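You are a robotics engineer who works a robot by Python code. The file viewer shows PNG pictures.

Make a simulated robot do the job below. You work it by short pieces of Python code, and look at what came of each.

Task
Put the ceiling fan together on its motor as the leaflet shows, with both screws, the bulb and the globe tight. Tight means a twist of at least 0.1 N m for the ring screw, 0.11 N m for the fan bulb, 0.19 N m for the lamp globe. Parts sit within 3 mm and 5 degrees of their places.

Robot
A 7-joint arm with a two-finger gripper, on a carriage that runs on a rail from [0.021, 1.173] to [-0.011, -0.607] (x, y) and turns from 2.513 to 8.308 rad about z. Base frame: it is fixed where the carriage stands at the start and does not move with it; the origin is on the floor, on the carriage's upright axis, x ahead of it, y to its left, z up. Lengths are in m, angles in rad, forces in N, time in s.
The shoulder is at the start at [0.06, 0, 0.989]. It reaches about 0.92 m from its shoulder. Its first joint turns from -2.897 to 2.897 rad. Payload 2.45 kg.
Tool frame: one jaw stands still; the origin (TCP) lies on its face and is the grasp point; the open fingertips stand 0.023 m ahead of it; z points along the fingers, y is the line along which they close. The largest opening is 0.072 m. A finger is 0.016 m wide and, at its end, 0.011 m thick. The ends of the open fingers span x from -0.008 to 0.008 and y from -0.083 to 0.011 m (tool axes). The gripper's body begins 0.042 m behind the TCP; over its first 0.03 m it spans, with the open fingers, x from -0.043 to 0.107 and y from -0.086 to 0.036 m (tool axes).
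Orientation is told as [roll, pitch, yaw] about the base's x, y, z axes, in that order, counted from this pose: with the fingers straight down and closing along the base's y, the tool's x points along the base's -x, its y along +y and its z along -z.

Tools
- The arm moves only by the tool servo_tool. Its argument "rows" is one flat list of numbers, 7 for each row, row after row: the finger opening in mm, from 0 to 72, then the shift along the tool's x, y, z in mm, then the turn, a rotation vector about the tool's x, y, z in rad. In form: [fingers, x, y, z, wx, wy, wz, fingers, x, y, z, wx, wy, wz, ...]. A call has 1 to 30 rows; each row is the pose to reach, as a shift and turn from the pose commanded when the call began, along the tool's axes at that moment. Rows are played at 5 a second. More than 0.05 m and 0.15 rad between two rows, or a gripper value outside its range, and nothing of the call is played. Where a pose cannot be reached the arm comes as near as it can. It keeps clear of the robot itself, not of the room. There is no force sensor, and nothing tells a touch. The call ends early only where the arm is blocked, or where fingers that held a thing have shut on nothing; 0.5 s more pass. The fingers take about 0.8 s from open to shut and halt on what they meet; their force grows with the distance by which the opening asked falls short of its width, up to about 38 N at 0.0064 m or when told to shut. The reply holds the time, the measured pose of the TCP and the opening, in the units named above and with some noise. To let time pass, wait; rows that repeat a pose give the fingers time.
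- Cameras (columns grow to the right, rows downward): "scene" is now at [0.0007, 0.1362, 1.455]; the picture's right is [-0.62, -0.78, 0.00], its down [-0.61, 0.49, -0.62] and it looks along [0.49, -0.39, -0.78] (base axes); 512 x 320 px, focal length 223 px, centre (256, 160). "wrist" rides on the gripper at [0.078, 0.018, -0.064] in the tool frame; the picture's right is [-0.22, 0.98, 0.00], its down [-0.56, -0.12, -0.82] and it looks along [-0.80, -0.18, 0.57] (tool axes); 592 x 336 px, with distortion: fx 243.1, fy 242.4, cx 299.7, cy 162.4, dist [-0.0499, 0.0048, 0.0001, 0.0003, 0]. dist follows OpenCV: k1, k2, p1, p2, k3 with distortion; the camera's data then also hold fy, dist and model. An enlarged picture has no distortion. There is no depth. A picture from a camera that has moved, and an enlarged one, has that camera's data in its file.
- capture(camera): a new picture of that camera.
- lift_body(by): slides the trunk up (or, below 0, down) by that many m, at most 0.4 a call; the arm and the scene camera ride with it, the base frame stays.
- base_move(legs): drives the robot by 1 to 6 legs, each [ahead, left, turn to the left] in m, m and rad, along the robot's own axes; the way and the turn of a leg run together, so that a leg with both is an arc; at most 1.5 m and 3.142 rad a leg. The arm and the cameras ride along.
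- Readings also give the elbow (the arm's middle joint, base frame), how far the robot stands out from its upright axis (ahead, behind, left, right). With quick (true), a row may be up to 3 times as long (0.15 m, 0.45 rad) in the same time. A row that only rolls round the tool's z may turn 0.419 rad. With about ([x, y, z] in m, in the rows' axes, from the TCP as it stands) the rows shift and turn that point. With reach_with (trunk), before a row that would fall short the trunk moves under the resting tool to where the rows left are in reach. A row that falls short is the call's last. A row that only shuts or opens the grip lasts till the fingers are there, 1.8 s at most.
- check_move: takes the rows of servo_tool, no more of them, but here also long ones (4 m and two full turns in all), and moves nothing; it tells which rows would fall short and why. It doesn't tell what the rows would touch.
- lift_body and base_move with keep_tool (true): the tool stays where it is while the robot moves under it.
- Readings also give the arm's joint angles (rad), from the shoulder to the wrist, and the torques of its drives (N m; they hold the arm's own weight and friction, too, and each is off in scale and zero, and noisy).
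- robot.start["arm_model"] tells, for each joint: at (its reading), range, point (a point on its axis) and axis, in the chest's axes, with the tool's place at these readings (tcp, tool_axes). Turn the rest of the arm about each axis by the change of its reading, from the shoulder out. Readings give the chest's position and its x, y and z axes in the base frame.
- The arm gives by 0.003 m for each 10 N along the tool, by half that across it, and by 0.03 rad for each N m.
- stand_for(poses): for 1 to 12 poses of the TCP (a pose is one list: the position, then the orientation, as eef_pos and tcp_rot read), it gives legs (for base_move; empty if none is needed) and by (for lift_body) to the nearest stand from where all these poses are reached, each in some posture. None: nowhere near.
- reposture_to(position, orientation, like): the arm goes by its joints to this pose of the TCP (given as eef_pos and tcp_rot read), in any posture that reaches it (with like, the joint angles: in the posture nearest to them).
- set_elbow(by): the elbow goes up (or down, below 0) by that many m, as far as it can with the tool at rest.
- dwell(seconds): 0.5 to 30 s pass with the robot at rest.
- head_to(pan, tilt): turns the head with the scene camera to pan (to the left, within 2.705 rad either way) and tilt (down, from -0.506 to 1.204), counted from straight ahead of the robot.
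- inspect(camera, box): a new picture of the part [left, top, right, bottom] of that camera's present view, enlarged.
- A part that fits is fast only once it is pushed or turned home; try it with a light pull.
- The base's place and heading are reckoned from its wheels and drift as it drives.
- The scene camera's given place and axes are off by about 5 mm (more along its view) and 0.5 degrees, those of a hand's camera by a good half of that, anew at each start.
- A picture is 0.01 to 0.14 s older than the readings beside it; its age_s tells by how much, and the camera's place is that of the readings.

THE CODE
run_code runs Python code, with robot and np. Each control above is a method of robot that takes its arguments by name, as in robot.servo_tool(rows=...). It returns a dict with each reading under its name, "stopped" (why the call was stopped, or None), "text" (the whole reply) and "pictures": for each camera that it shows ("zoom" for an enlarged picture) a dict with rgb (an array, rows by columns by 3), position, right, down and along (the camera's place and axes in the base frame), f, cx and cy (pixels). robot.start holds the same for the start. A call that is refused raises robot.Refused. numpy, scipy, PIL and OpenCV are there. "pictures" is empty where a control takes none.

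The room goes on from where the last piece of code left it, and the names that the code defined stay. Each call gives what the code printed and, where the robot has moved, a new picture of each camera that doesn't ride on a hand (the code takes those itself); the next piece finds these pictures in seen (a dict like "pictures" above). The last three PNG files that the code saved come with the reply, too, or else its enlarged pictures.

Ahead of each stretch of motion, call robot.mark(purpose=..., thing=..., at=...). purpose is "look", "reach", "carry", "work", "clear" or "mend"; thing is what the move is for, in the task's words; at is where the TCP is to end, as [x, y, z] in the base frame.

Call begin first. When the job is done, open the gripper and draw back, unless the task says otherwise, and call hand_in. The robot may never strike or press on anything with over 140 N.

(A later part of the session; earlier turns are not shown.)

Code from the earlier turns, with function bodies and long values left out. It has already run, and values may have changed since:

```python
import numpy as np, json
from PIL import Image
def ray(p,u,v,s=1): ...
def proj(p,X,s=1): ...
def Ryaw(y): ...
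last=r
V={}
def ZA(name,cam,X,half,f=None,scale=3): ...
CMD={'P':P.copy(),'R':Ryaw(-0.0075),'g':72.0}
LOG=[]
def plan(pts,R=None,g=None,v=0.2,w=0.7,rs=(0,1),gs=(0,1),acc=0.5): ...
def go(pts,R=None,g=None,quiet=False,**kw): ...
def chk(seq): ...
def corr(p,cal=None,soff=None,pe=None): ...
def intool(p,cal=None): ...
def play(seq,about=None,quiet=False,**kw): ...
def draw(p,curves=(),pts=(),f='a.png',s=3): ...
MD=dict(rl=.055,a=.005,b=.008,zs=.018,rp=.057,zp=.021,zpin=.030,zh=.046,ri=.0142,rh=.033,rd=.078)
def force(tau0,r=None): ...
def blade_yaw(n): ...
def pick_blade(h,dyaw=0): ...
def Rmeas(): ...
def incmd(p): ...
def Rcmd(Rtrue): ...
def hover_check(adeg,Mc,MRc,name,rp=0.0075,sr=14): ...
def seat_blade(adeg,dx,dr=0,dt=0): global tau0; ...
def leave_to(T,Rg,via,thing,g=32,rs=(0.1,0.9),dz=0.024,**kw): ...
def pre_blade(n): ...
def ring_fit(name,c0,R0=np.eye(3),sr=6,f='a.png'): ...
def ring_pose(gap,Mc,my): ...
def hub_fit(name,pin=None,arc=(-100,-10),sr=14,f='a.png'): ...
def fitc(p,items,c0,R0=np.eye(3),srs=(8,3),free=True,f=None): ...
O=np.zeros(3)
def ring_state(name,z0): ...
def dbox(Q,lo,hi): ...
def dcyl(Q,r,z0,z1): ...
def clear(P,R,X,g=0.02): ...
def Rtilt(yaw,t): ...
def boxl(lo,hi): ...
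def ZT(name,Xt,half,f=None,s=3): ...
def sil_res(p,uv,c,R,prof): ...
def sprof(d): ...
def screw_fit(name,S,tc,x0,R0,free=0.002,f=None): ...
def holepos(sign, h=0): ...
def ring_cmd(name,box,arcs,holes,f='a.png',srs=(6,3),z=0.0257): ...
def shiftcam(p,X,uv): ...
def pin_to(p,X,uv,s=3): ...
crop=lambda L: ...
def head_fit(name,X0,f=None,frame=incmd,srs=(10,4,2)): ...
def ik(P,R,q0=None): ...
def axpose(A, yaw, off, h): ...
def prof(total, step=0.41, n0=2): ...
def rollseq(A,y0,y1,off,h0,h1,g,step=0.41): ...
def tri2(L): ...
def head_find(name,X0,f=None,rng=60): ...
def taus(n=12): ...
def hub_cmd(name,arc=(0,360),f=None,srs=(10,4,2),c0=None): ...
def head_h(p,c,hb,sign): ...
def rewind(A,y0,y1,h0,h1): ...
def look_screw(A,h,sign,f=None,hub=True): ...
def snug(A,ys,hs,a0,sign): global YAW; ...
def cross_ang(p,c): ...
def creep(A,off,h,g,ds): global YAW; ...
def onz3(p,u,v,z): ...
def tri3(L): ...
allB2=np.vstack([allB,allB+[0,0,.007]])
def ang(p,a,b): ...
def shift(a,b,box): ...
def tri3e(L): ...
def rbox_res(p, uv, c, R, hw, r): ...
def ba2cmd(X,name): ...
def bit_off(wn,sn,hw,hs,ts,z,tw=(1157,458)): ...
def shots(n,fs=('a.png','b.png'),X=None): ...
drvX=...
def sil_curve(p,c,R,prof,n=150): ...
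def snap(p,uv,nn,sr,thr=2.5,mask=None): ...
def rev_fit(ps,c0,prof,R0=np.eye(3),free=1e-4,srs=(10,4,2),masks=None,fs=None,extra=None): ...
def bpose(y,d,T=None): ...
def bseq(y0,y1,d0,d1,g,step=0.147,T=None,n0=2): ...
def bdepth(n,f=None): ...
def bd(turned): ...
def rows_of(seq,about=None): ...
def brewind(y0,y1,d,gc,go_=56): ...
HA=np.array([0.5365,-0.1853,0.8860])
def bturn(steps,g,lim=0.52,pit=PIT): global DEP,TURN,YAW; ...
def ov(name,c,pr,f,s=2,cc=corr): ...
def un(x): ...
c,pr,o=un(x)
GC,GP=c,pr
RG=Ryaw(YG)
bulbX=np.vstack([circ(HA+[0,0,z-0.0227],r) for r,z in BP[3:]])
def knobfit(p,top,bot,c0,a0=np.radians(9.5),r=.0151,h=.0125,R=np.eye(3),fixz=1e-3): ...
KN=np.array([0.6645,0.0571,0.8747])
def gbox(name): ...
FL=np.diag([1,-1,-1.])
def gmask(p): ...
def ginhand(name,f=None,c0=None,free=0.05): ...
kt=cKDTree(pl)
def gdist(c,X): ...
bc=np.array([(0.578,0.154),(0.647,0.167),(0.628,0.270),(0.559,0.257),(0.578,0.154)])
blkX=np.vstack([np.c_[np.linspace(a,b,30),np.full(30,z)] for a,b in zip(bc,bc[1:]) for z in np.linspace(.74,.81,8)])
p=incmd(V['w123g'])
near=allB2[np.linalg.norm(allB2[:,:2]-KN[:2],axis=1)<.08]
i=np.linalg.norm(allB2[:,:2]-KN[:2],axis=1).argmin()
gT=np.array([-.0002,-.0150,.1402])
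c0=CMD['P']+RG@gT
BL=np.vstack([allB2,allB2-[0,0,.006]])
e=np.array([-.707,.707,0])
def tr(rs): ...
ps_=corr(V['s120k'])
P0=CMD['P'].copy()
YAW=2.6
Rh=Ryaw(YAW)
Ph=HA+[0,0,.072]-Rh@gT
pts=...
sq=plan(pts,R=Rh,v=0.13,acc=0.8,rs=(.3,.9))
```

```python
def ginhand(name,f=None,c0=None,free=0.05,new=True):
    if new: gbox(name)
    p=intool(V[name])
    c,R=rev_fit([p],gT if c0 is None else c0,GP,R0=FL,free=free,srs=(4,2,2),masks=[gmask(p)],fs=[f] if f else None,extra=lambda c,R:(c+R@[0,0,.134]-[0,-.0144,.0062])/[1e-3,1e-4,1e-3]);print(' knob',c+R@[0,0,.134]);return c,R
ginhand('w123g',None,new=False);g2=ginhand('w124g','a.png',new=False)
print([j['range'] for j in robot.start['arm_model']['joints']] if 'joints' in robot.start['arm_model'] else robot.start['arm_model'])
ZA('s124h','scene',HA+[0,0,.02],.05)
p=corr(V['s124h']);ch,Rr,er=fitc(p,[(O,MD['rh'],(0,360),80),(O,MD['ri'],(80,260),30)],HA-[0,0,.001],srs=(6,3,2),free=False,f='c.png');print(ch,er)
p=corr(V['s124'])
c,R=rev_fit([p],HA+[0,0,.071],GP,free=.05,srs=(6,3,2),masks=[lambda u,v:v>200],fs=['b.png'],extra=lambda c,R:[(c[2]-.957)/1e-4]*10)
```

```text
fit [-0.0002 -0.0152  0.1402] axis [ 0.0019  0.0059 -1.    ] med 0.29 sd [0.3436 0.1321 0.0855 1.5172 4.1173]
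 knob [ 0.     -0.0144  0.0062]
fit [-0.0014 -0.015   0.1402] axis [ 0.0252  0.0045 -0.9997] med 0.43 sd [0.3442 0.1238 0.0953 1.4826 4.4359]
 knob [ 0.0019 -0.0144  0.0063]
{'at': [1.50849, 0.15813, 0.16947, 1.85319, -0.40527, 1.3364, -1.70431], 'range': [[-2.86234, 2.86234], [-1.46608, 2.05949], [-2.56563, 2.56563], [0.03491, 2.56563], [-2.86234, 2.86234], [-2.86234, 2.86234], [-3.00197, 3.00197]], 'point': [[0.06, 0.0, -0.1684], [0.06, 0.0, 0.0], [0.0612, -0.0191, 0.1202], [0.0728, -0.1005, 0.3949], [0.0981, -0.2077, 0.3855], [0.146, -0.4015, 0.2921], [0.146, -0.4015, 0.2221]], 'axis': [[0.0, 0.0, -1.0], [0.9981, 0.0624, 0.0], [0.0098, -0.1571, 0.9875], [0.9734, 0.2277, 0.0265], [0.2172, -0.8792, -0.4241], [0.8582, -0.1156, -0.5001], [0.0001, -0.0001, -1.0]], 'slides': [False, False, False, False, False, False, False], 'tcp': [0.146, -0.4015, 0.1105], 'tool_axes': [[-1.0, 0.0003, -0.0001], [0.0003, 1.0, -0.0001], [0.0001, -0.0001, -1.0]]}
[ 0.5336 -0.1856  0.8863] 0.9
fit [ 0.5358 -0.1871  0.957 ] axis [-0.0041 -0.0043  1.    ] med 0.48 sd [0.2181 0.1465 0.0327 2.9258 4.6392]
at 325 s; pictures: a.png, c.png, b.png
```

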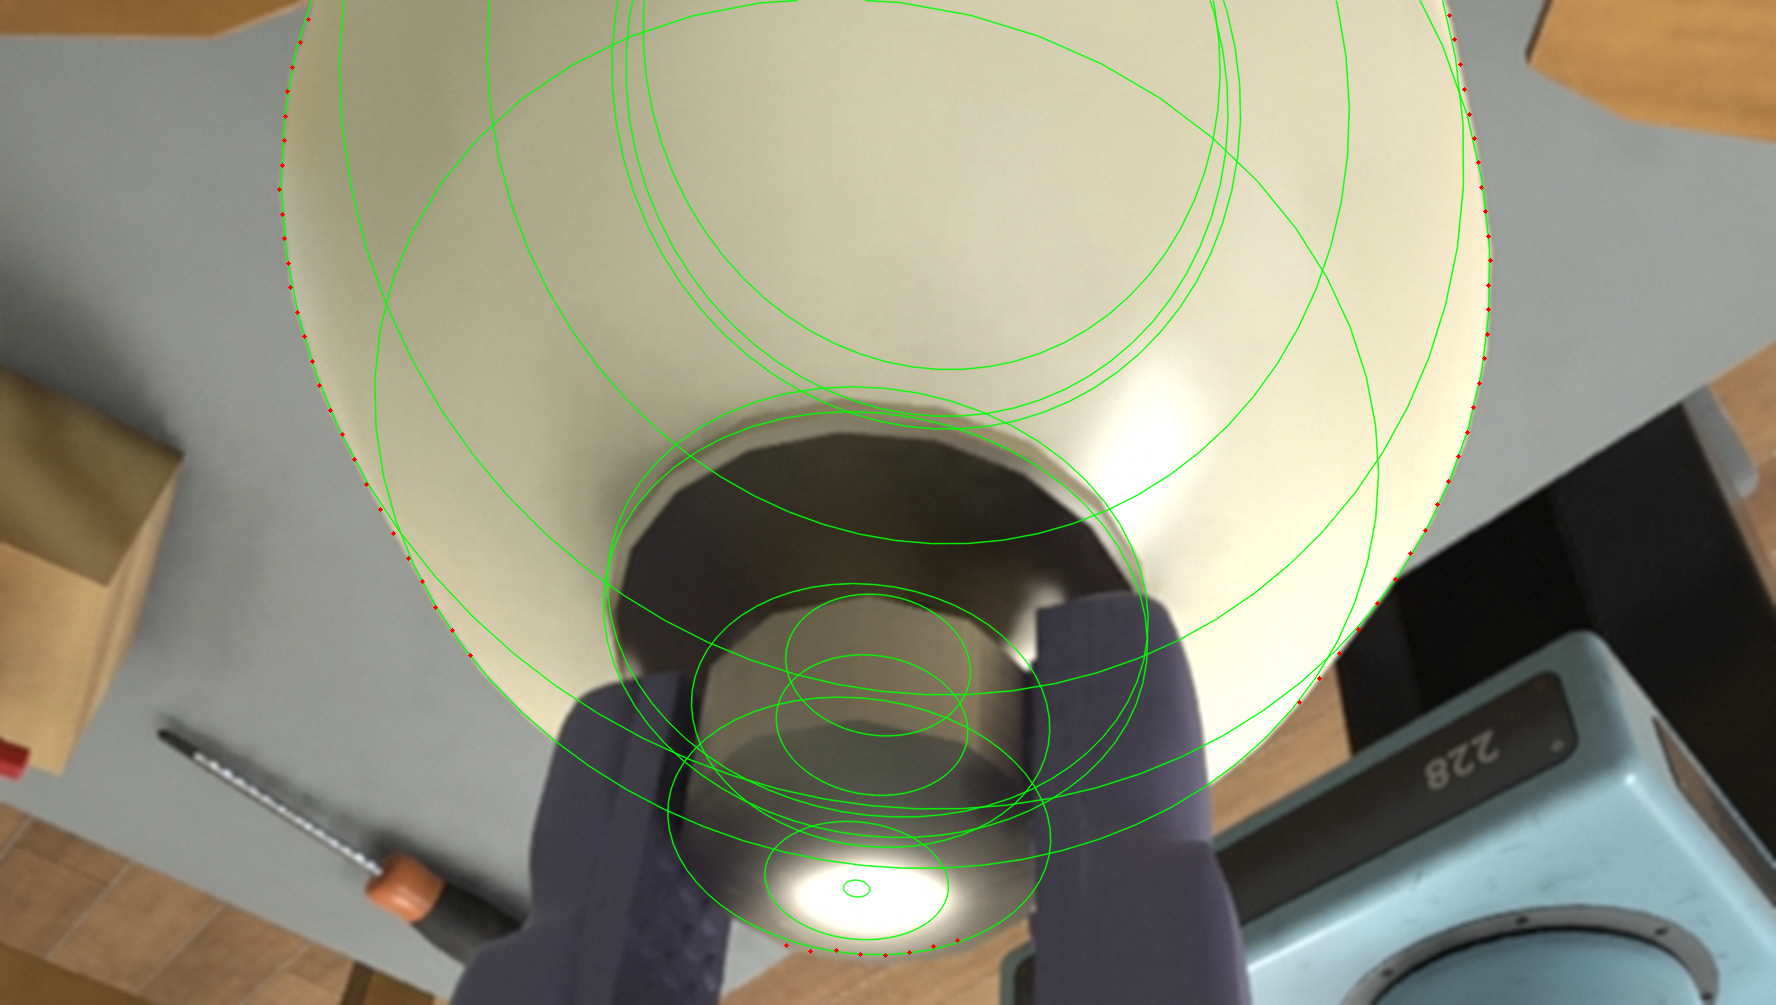

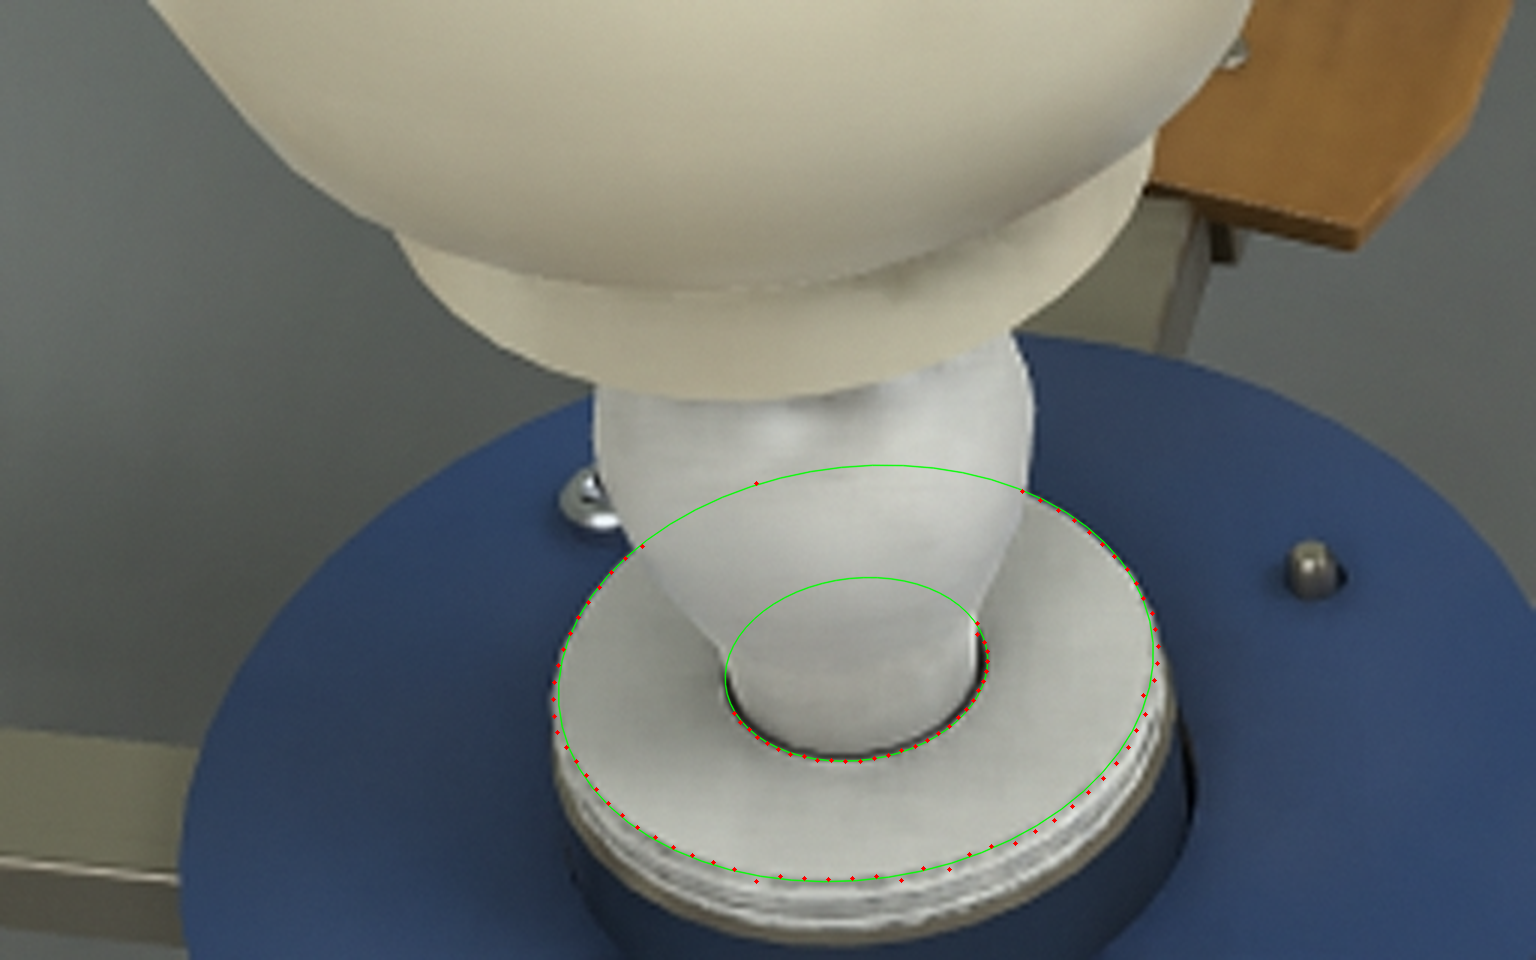

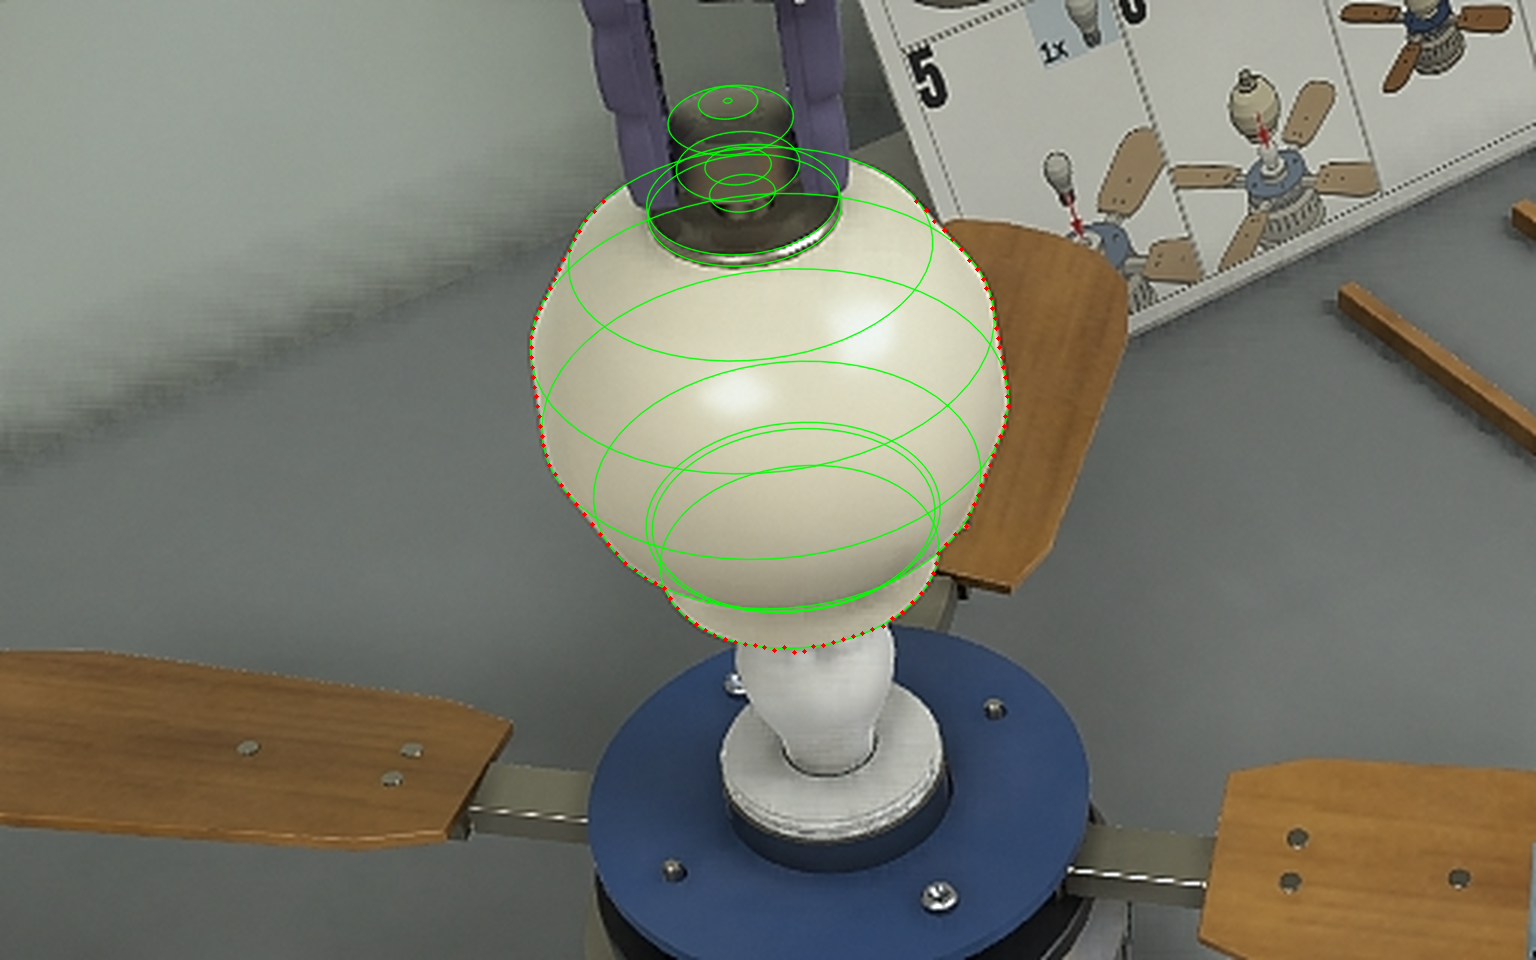

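```python
HB=HA.copy();HA=HB+[-.0005,.0005,0];capT=gT.copy();YAW=2.55
tau1=np.array(last['joint torques'])
P,R=bpose(YAW,-.004);go(P,R,v=0.06);print(force(tau1))
def gscene(name,z,f=None,c0=None):
    ZA(name,'scene',HB+[0,0,.06],.075);p=corr(V[name])
    vt=proj(p,np.r_[HB[:2],z+.125],3)[0,1]
    return rev_fit([p],np.array([.535,-.186,z]) if c0 is None else c0,GP,free=.05,srs=(6,3,2),masks=[lambda u,v:v>vt+20],fs=[f] if f else None,extra=lambda c,R:[(c[2]-z)/1e-4]*10)
gscene('s125',.889,'a.png')
ZA('s125h','scene',HB,.04,'b.png')
gbox('w125g');Image.fromarray(np.vstack([V['w124g']['rgb'],V['w125g']['rgb']])).resize((1184,1340)).save('c.png')
```

```text
t 327.2 stopped None P [ 0.528  -0.1986  1.029 ] rpy [-0.0018 -0.0013  2.5498] g 0.0288 
  err mm [ 0.2244 -1.2115 -1.2104] rot [ 0.0022  0.0001 -0.0003] 
  q [0.887, 0.529, 0.85, 1.716, -0.799, 1.295, -2.822] tau [1.65, -17.71, 4.69, -9.6, 0.2, -0.18, 0.27]
[ 2.09 -0.86  0.28  0.18  0.43 -0.04]
fit [ 0.5352 -0.1863  0.889 ] axis [-0.0017 -0.0071  1.    ] med 0.36 sd [0.1705 0.1294 0.0326 2.6168 3.8052]
at 327 s; pictures: scene, a.png, b.png, c.png
```

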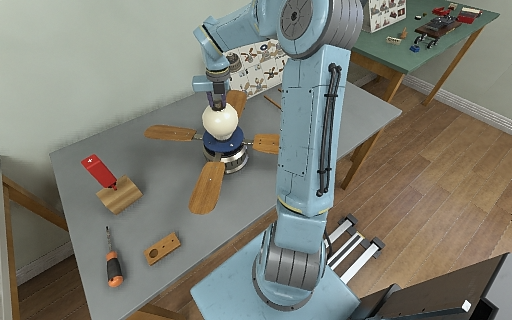

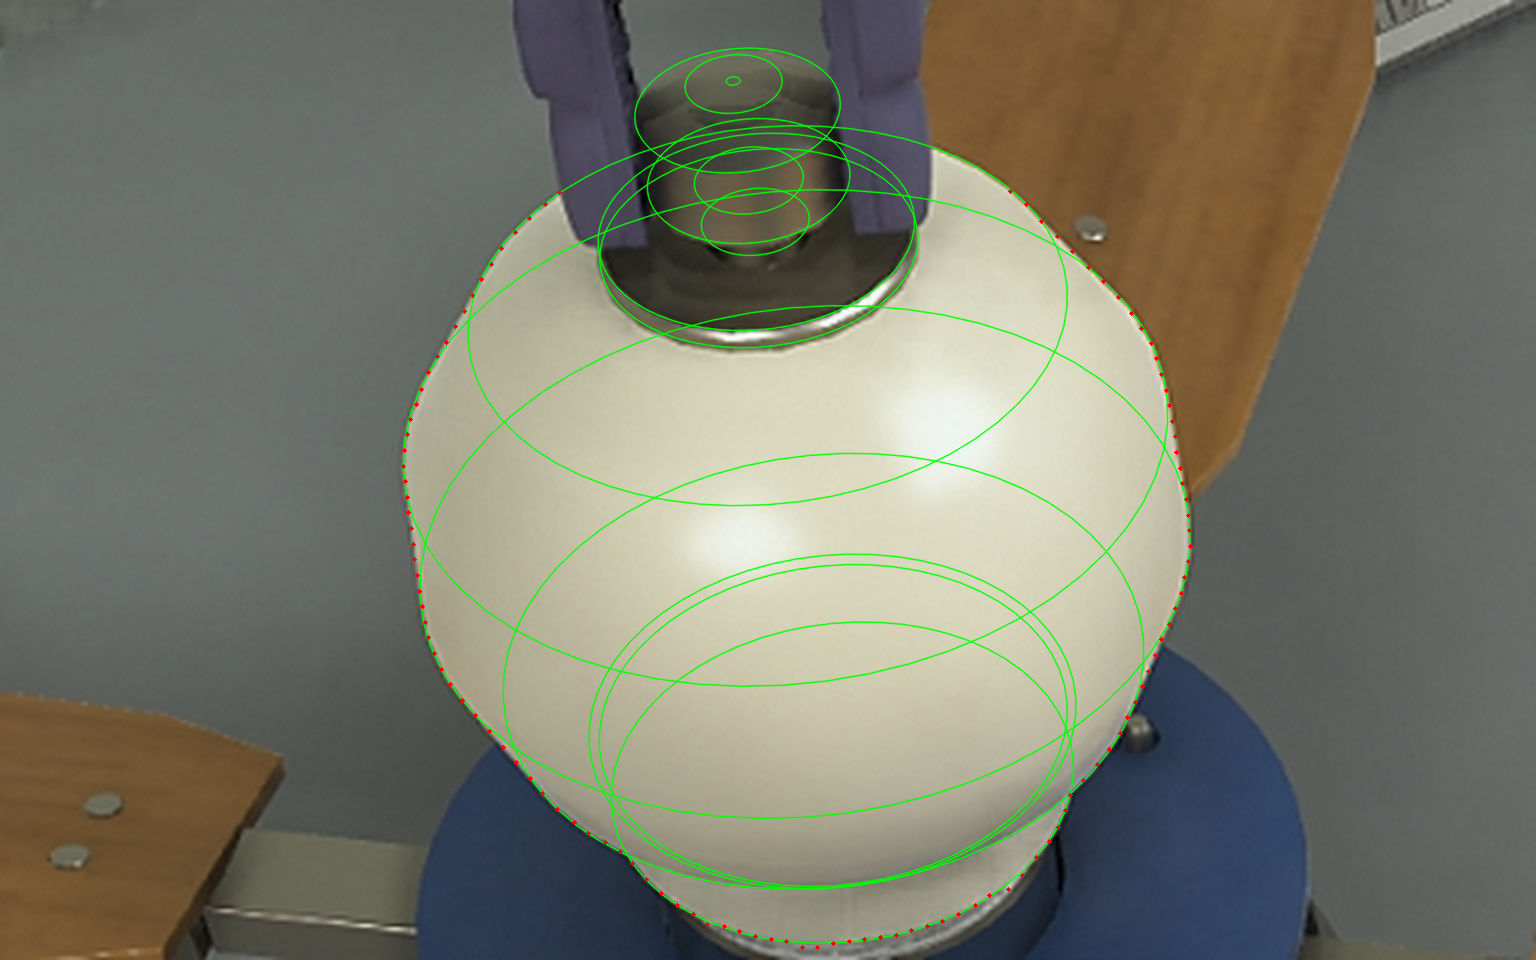

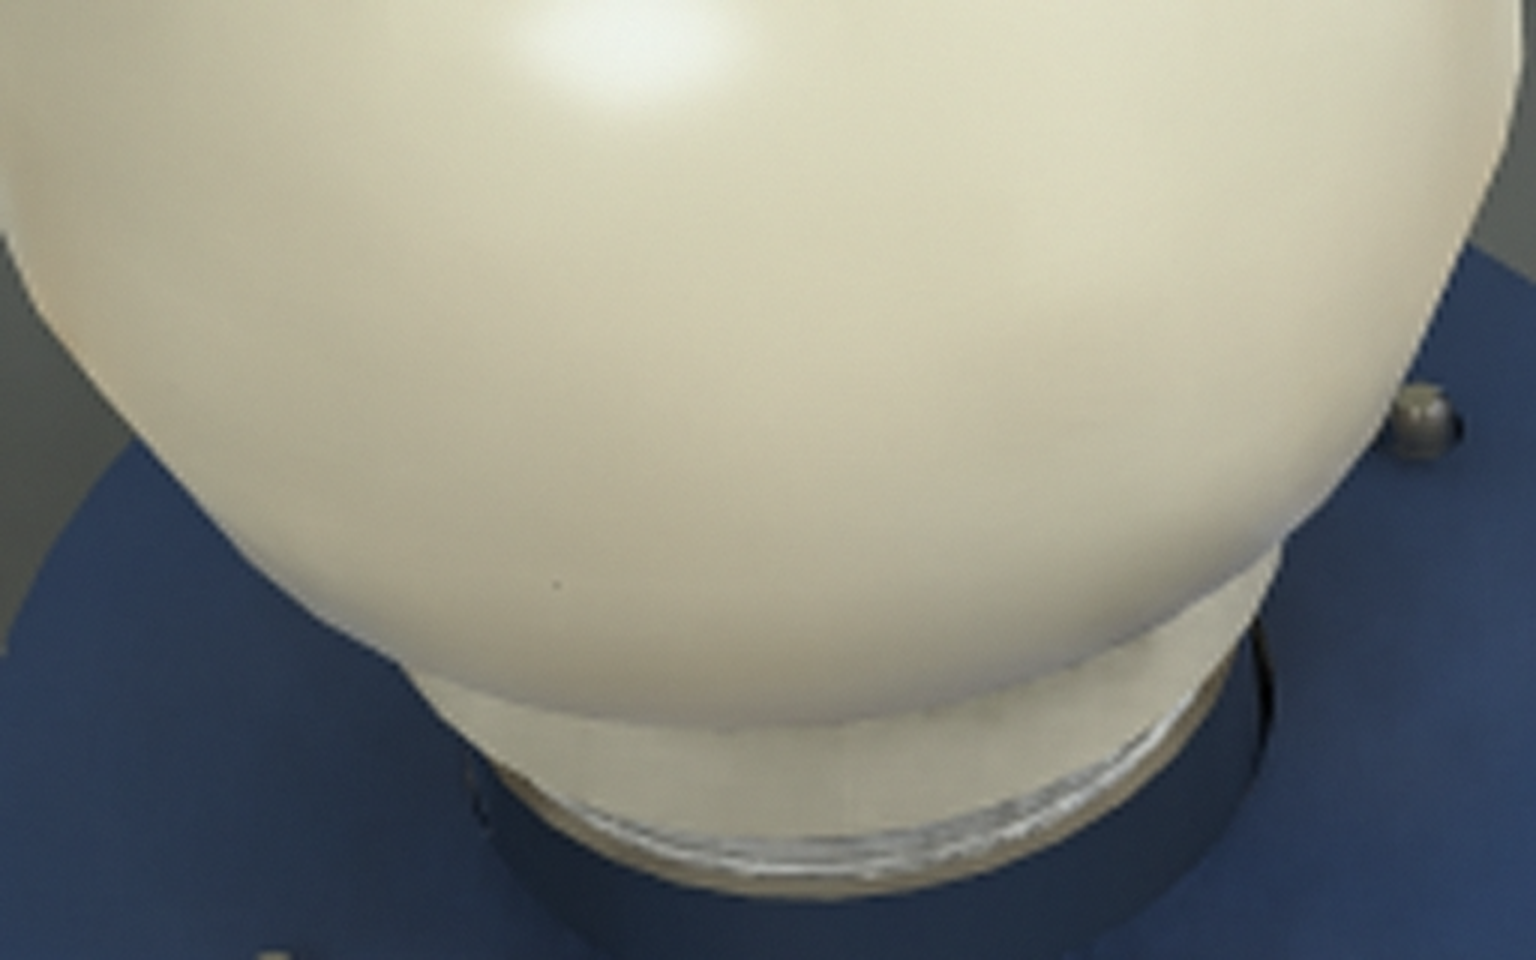

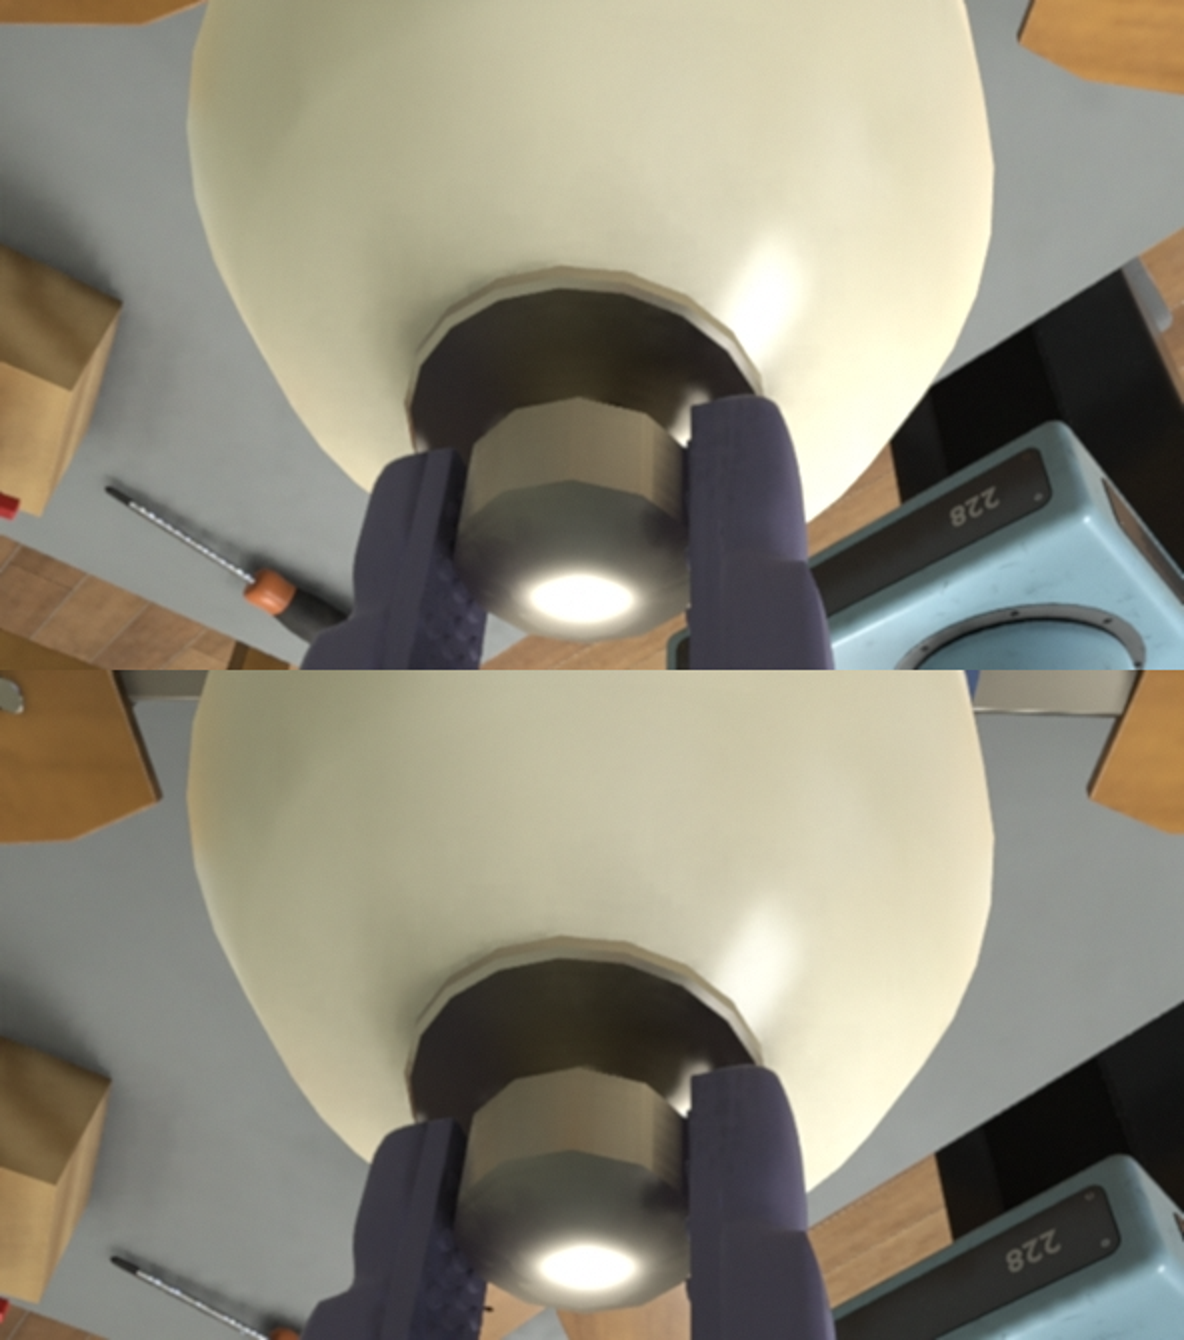

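```python
tau2=np.array(last['joint torques']);HA=HA+[-.0002,.0002,0]
for d in (.0015,.003,.0045,.006):
    DEP=d;P,R=bpose(YAW,d);go(P,R,v=0.02,quiet=True,acc=.3);F=force(tau2);print(d,F,(np.array(last['eef_pos'])-CMD['P'])*1e3)
    if F[2]>4.5: break
gscene('s126',.885-DEP,'a.png')
ZA('s126h','scene',HB,.04,'b.png')
gbox('w126g');Image.fromarray(np.vstack([V['w125g']['rgb'],V['w126g']['rgb']])).resize((1184,1340)).save('c.png')
```

```text
0.0015 [-1.49 -0.32  2.11  0.22 -0.27  0.09] [-0.3008 -1.5377 -0.9   ]
0.003 [-1.69 -0.46  0.63  0.19 -0.32  0.08] [ 0.2992 -1.7377 -1.9   ]
0.0045 [-1.15 -0.56  0.57  0.21 -0.22  0.06] [ 0.6992 -1.7377 -0.8   ]
0.006 [-1.45 -0.67  0.76  0.19 -0.24  0.04] [ 0.2992 -2.3377 -0.2   ]
fit [ 0.5352 -0.1863  0.879 ] axis [-0.0029 -0.0056  1.    ] med 0.27 sd [0.1839 0.1616 0.0319 3.0015 3.6367]
at 330 s; pictures: scene, a.png, b.png, c.png
```

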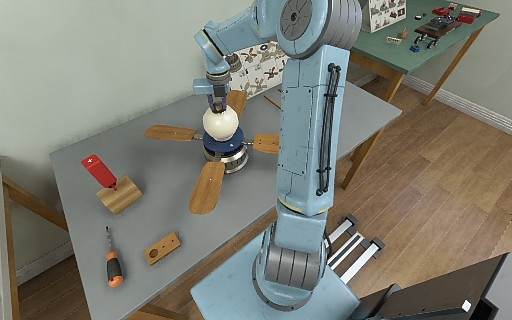

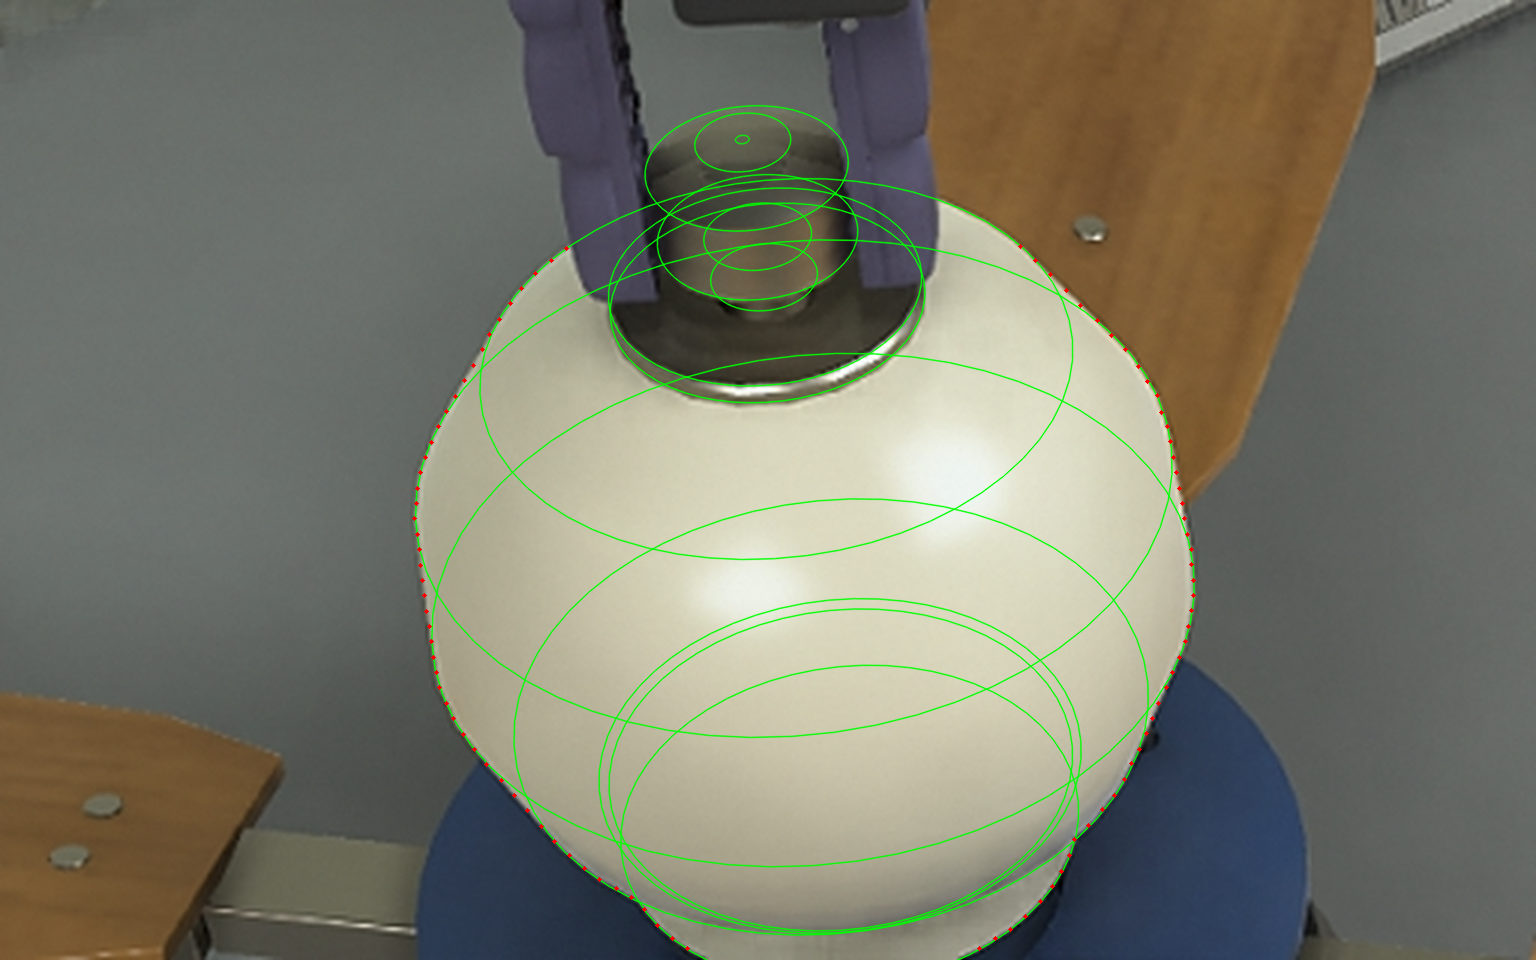

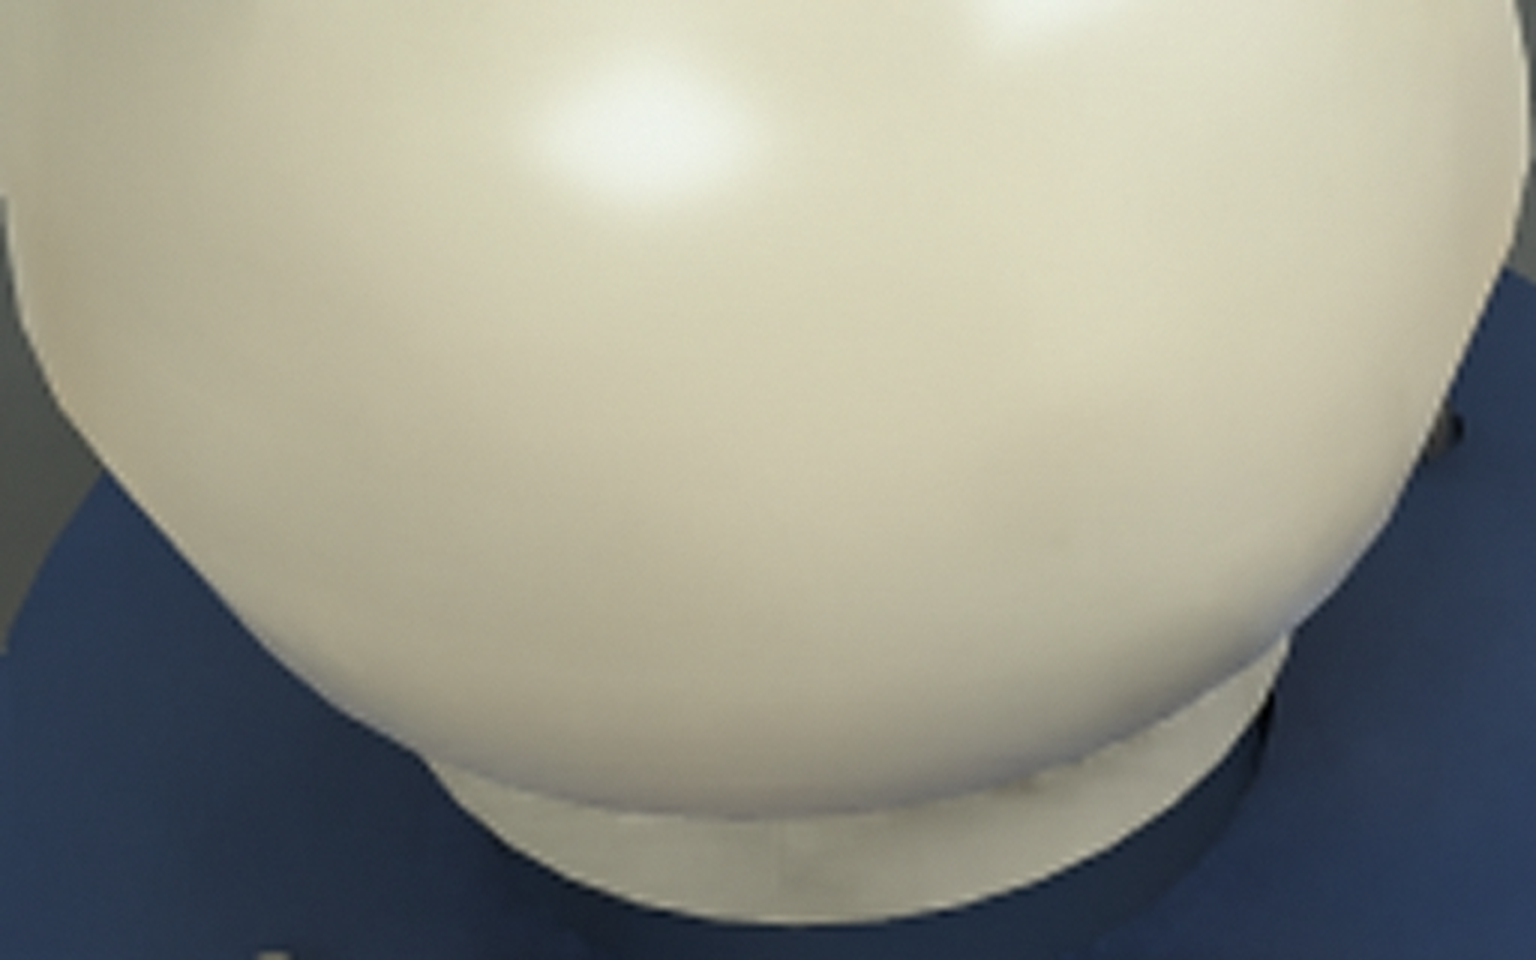

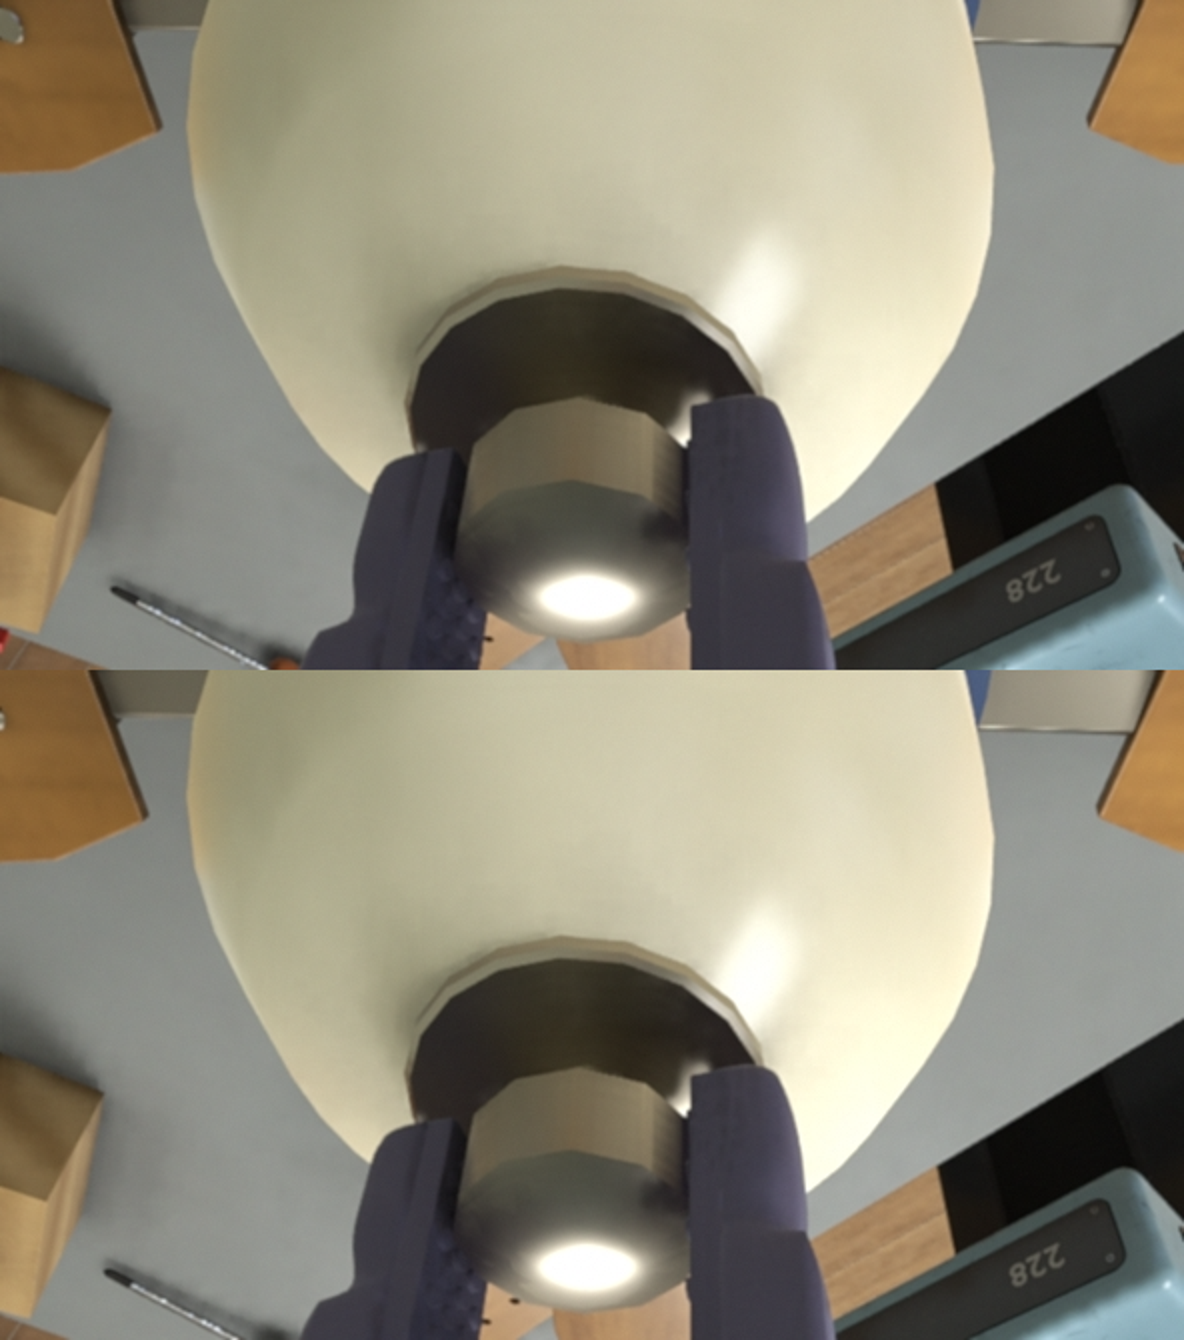

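```python
tau2=np.mean([l[0]['joint torques'] for l in LOG[-4:]],0)
for d in (.0085,.011,.0135,.016):
    DEP=d;P,R=bpose(YAW,d);go(P,R,v=0.03,quiet=True,acc=.3);F=force(tau2);print(d,F,(np.array(last['eef_pos'])-CMD['P'])*1e3)
    if F[2]>3.5: break
def gz(name,f=None,z0=None,xy=(.5350,-.1862),mask=None):
    ZA(name,'scene',HB+[0,0,.045],.08);p=corr(V[name]);z=.885-DEP if z0 is None else z0
    vt=proj(p,np.r_[HB[:2],z+.125],3)[0,1]
    c,R=rev_fit([p],np.r_[xy,z],GP,free=.05,srs=(8,3,2),masks=[mask or (lambda u,v:v>vt+20)],fs=[f] if f else None,extra=lambda c,R:[((c[:2]-xy)@[.892,-.452])/1e-4]*10);print('depth',round((.885-c[2])*1e3,2));return c,R
gz('s127','a.png')
gbox('w127g');Image.fromarray(np.vstack([V['w126g']['rgb'],V['w127g']['rgb']])).resize((1184,1340)).save('c.png')
```

```text
0.0085 [ 2.74  1.35  0.53 -0.36  0.1  -0.1 ] [ 0.6992 -1.1377 -2.2   ]
0.011 [-0.71 -0.22  8.37  0.12 -0.33  0.04] [ 0.6992 -1.1377  0.3   ]
fit [ 0.535  -0.1862  0.8762] axis [ 0.0058 -0.0052  1.    ] med 0.32 sd [0.0716 0.1301 0.1612 2.9518 3.3032]
depth 8.76
at 331 s; pictures: scene, a.png, c.png
```

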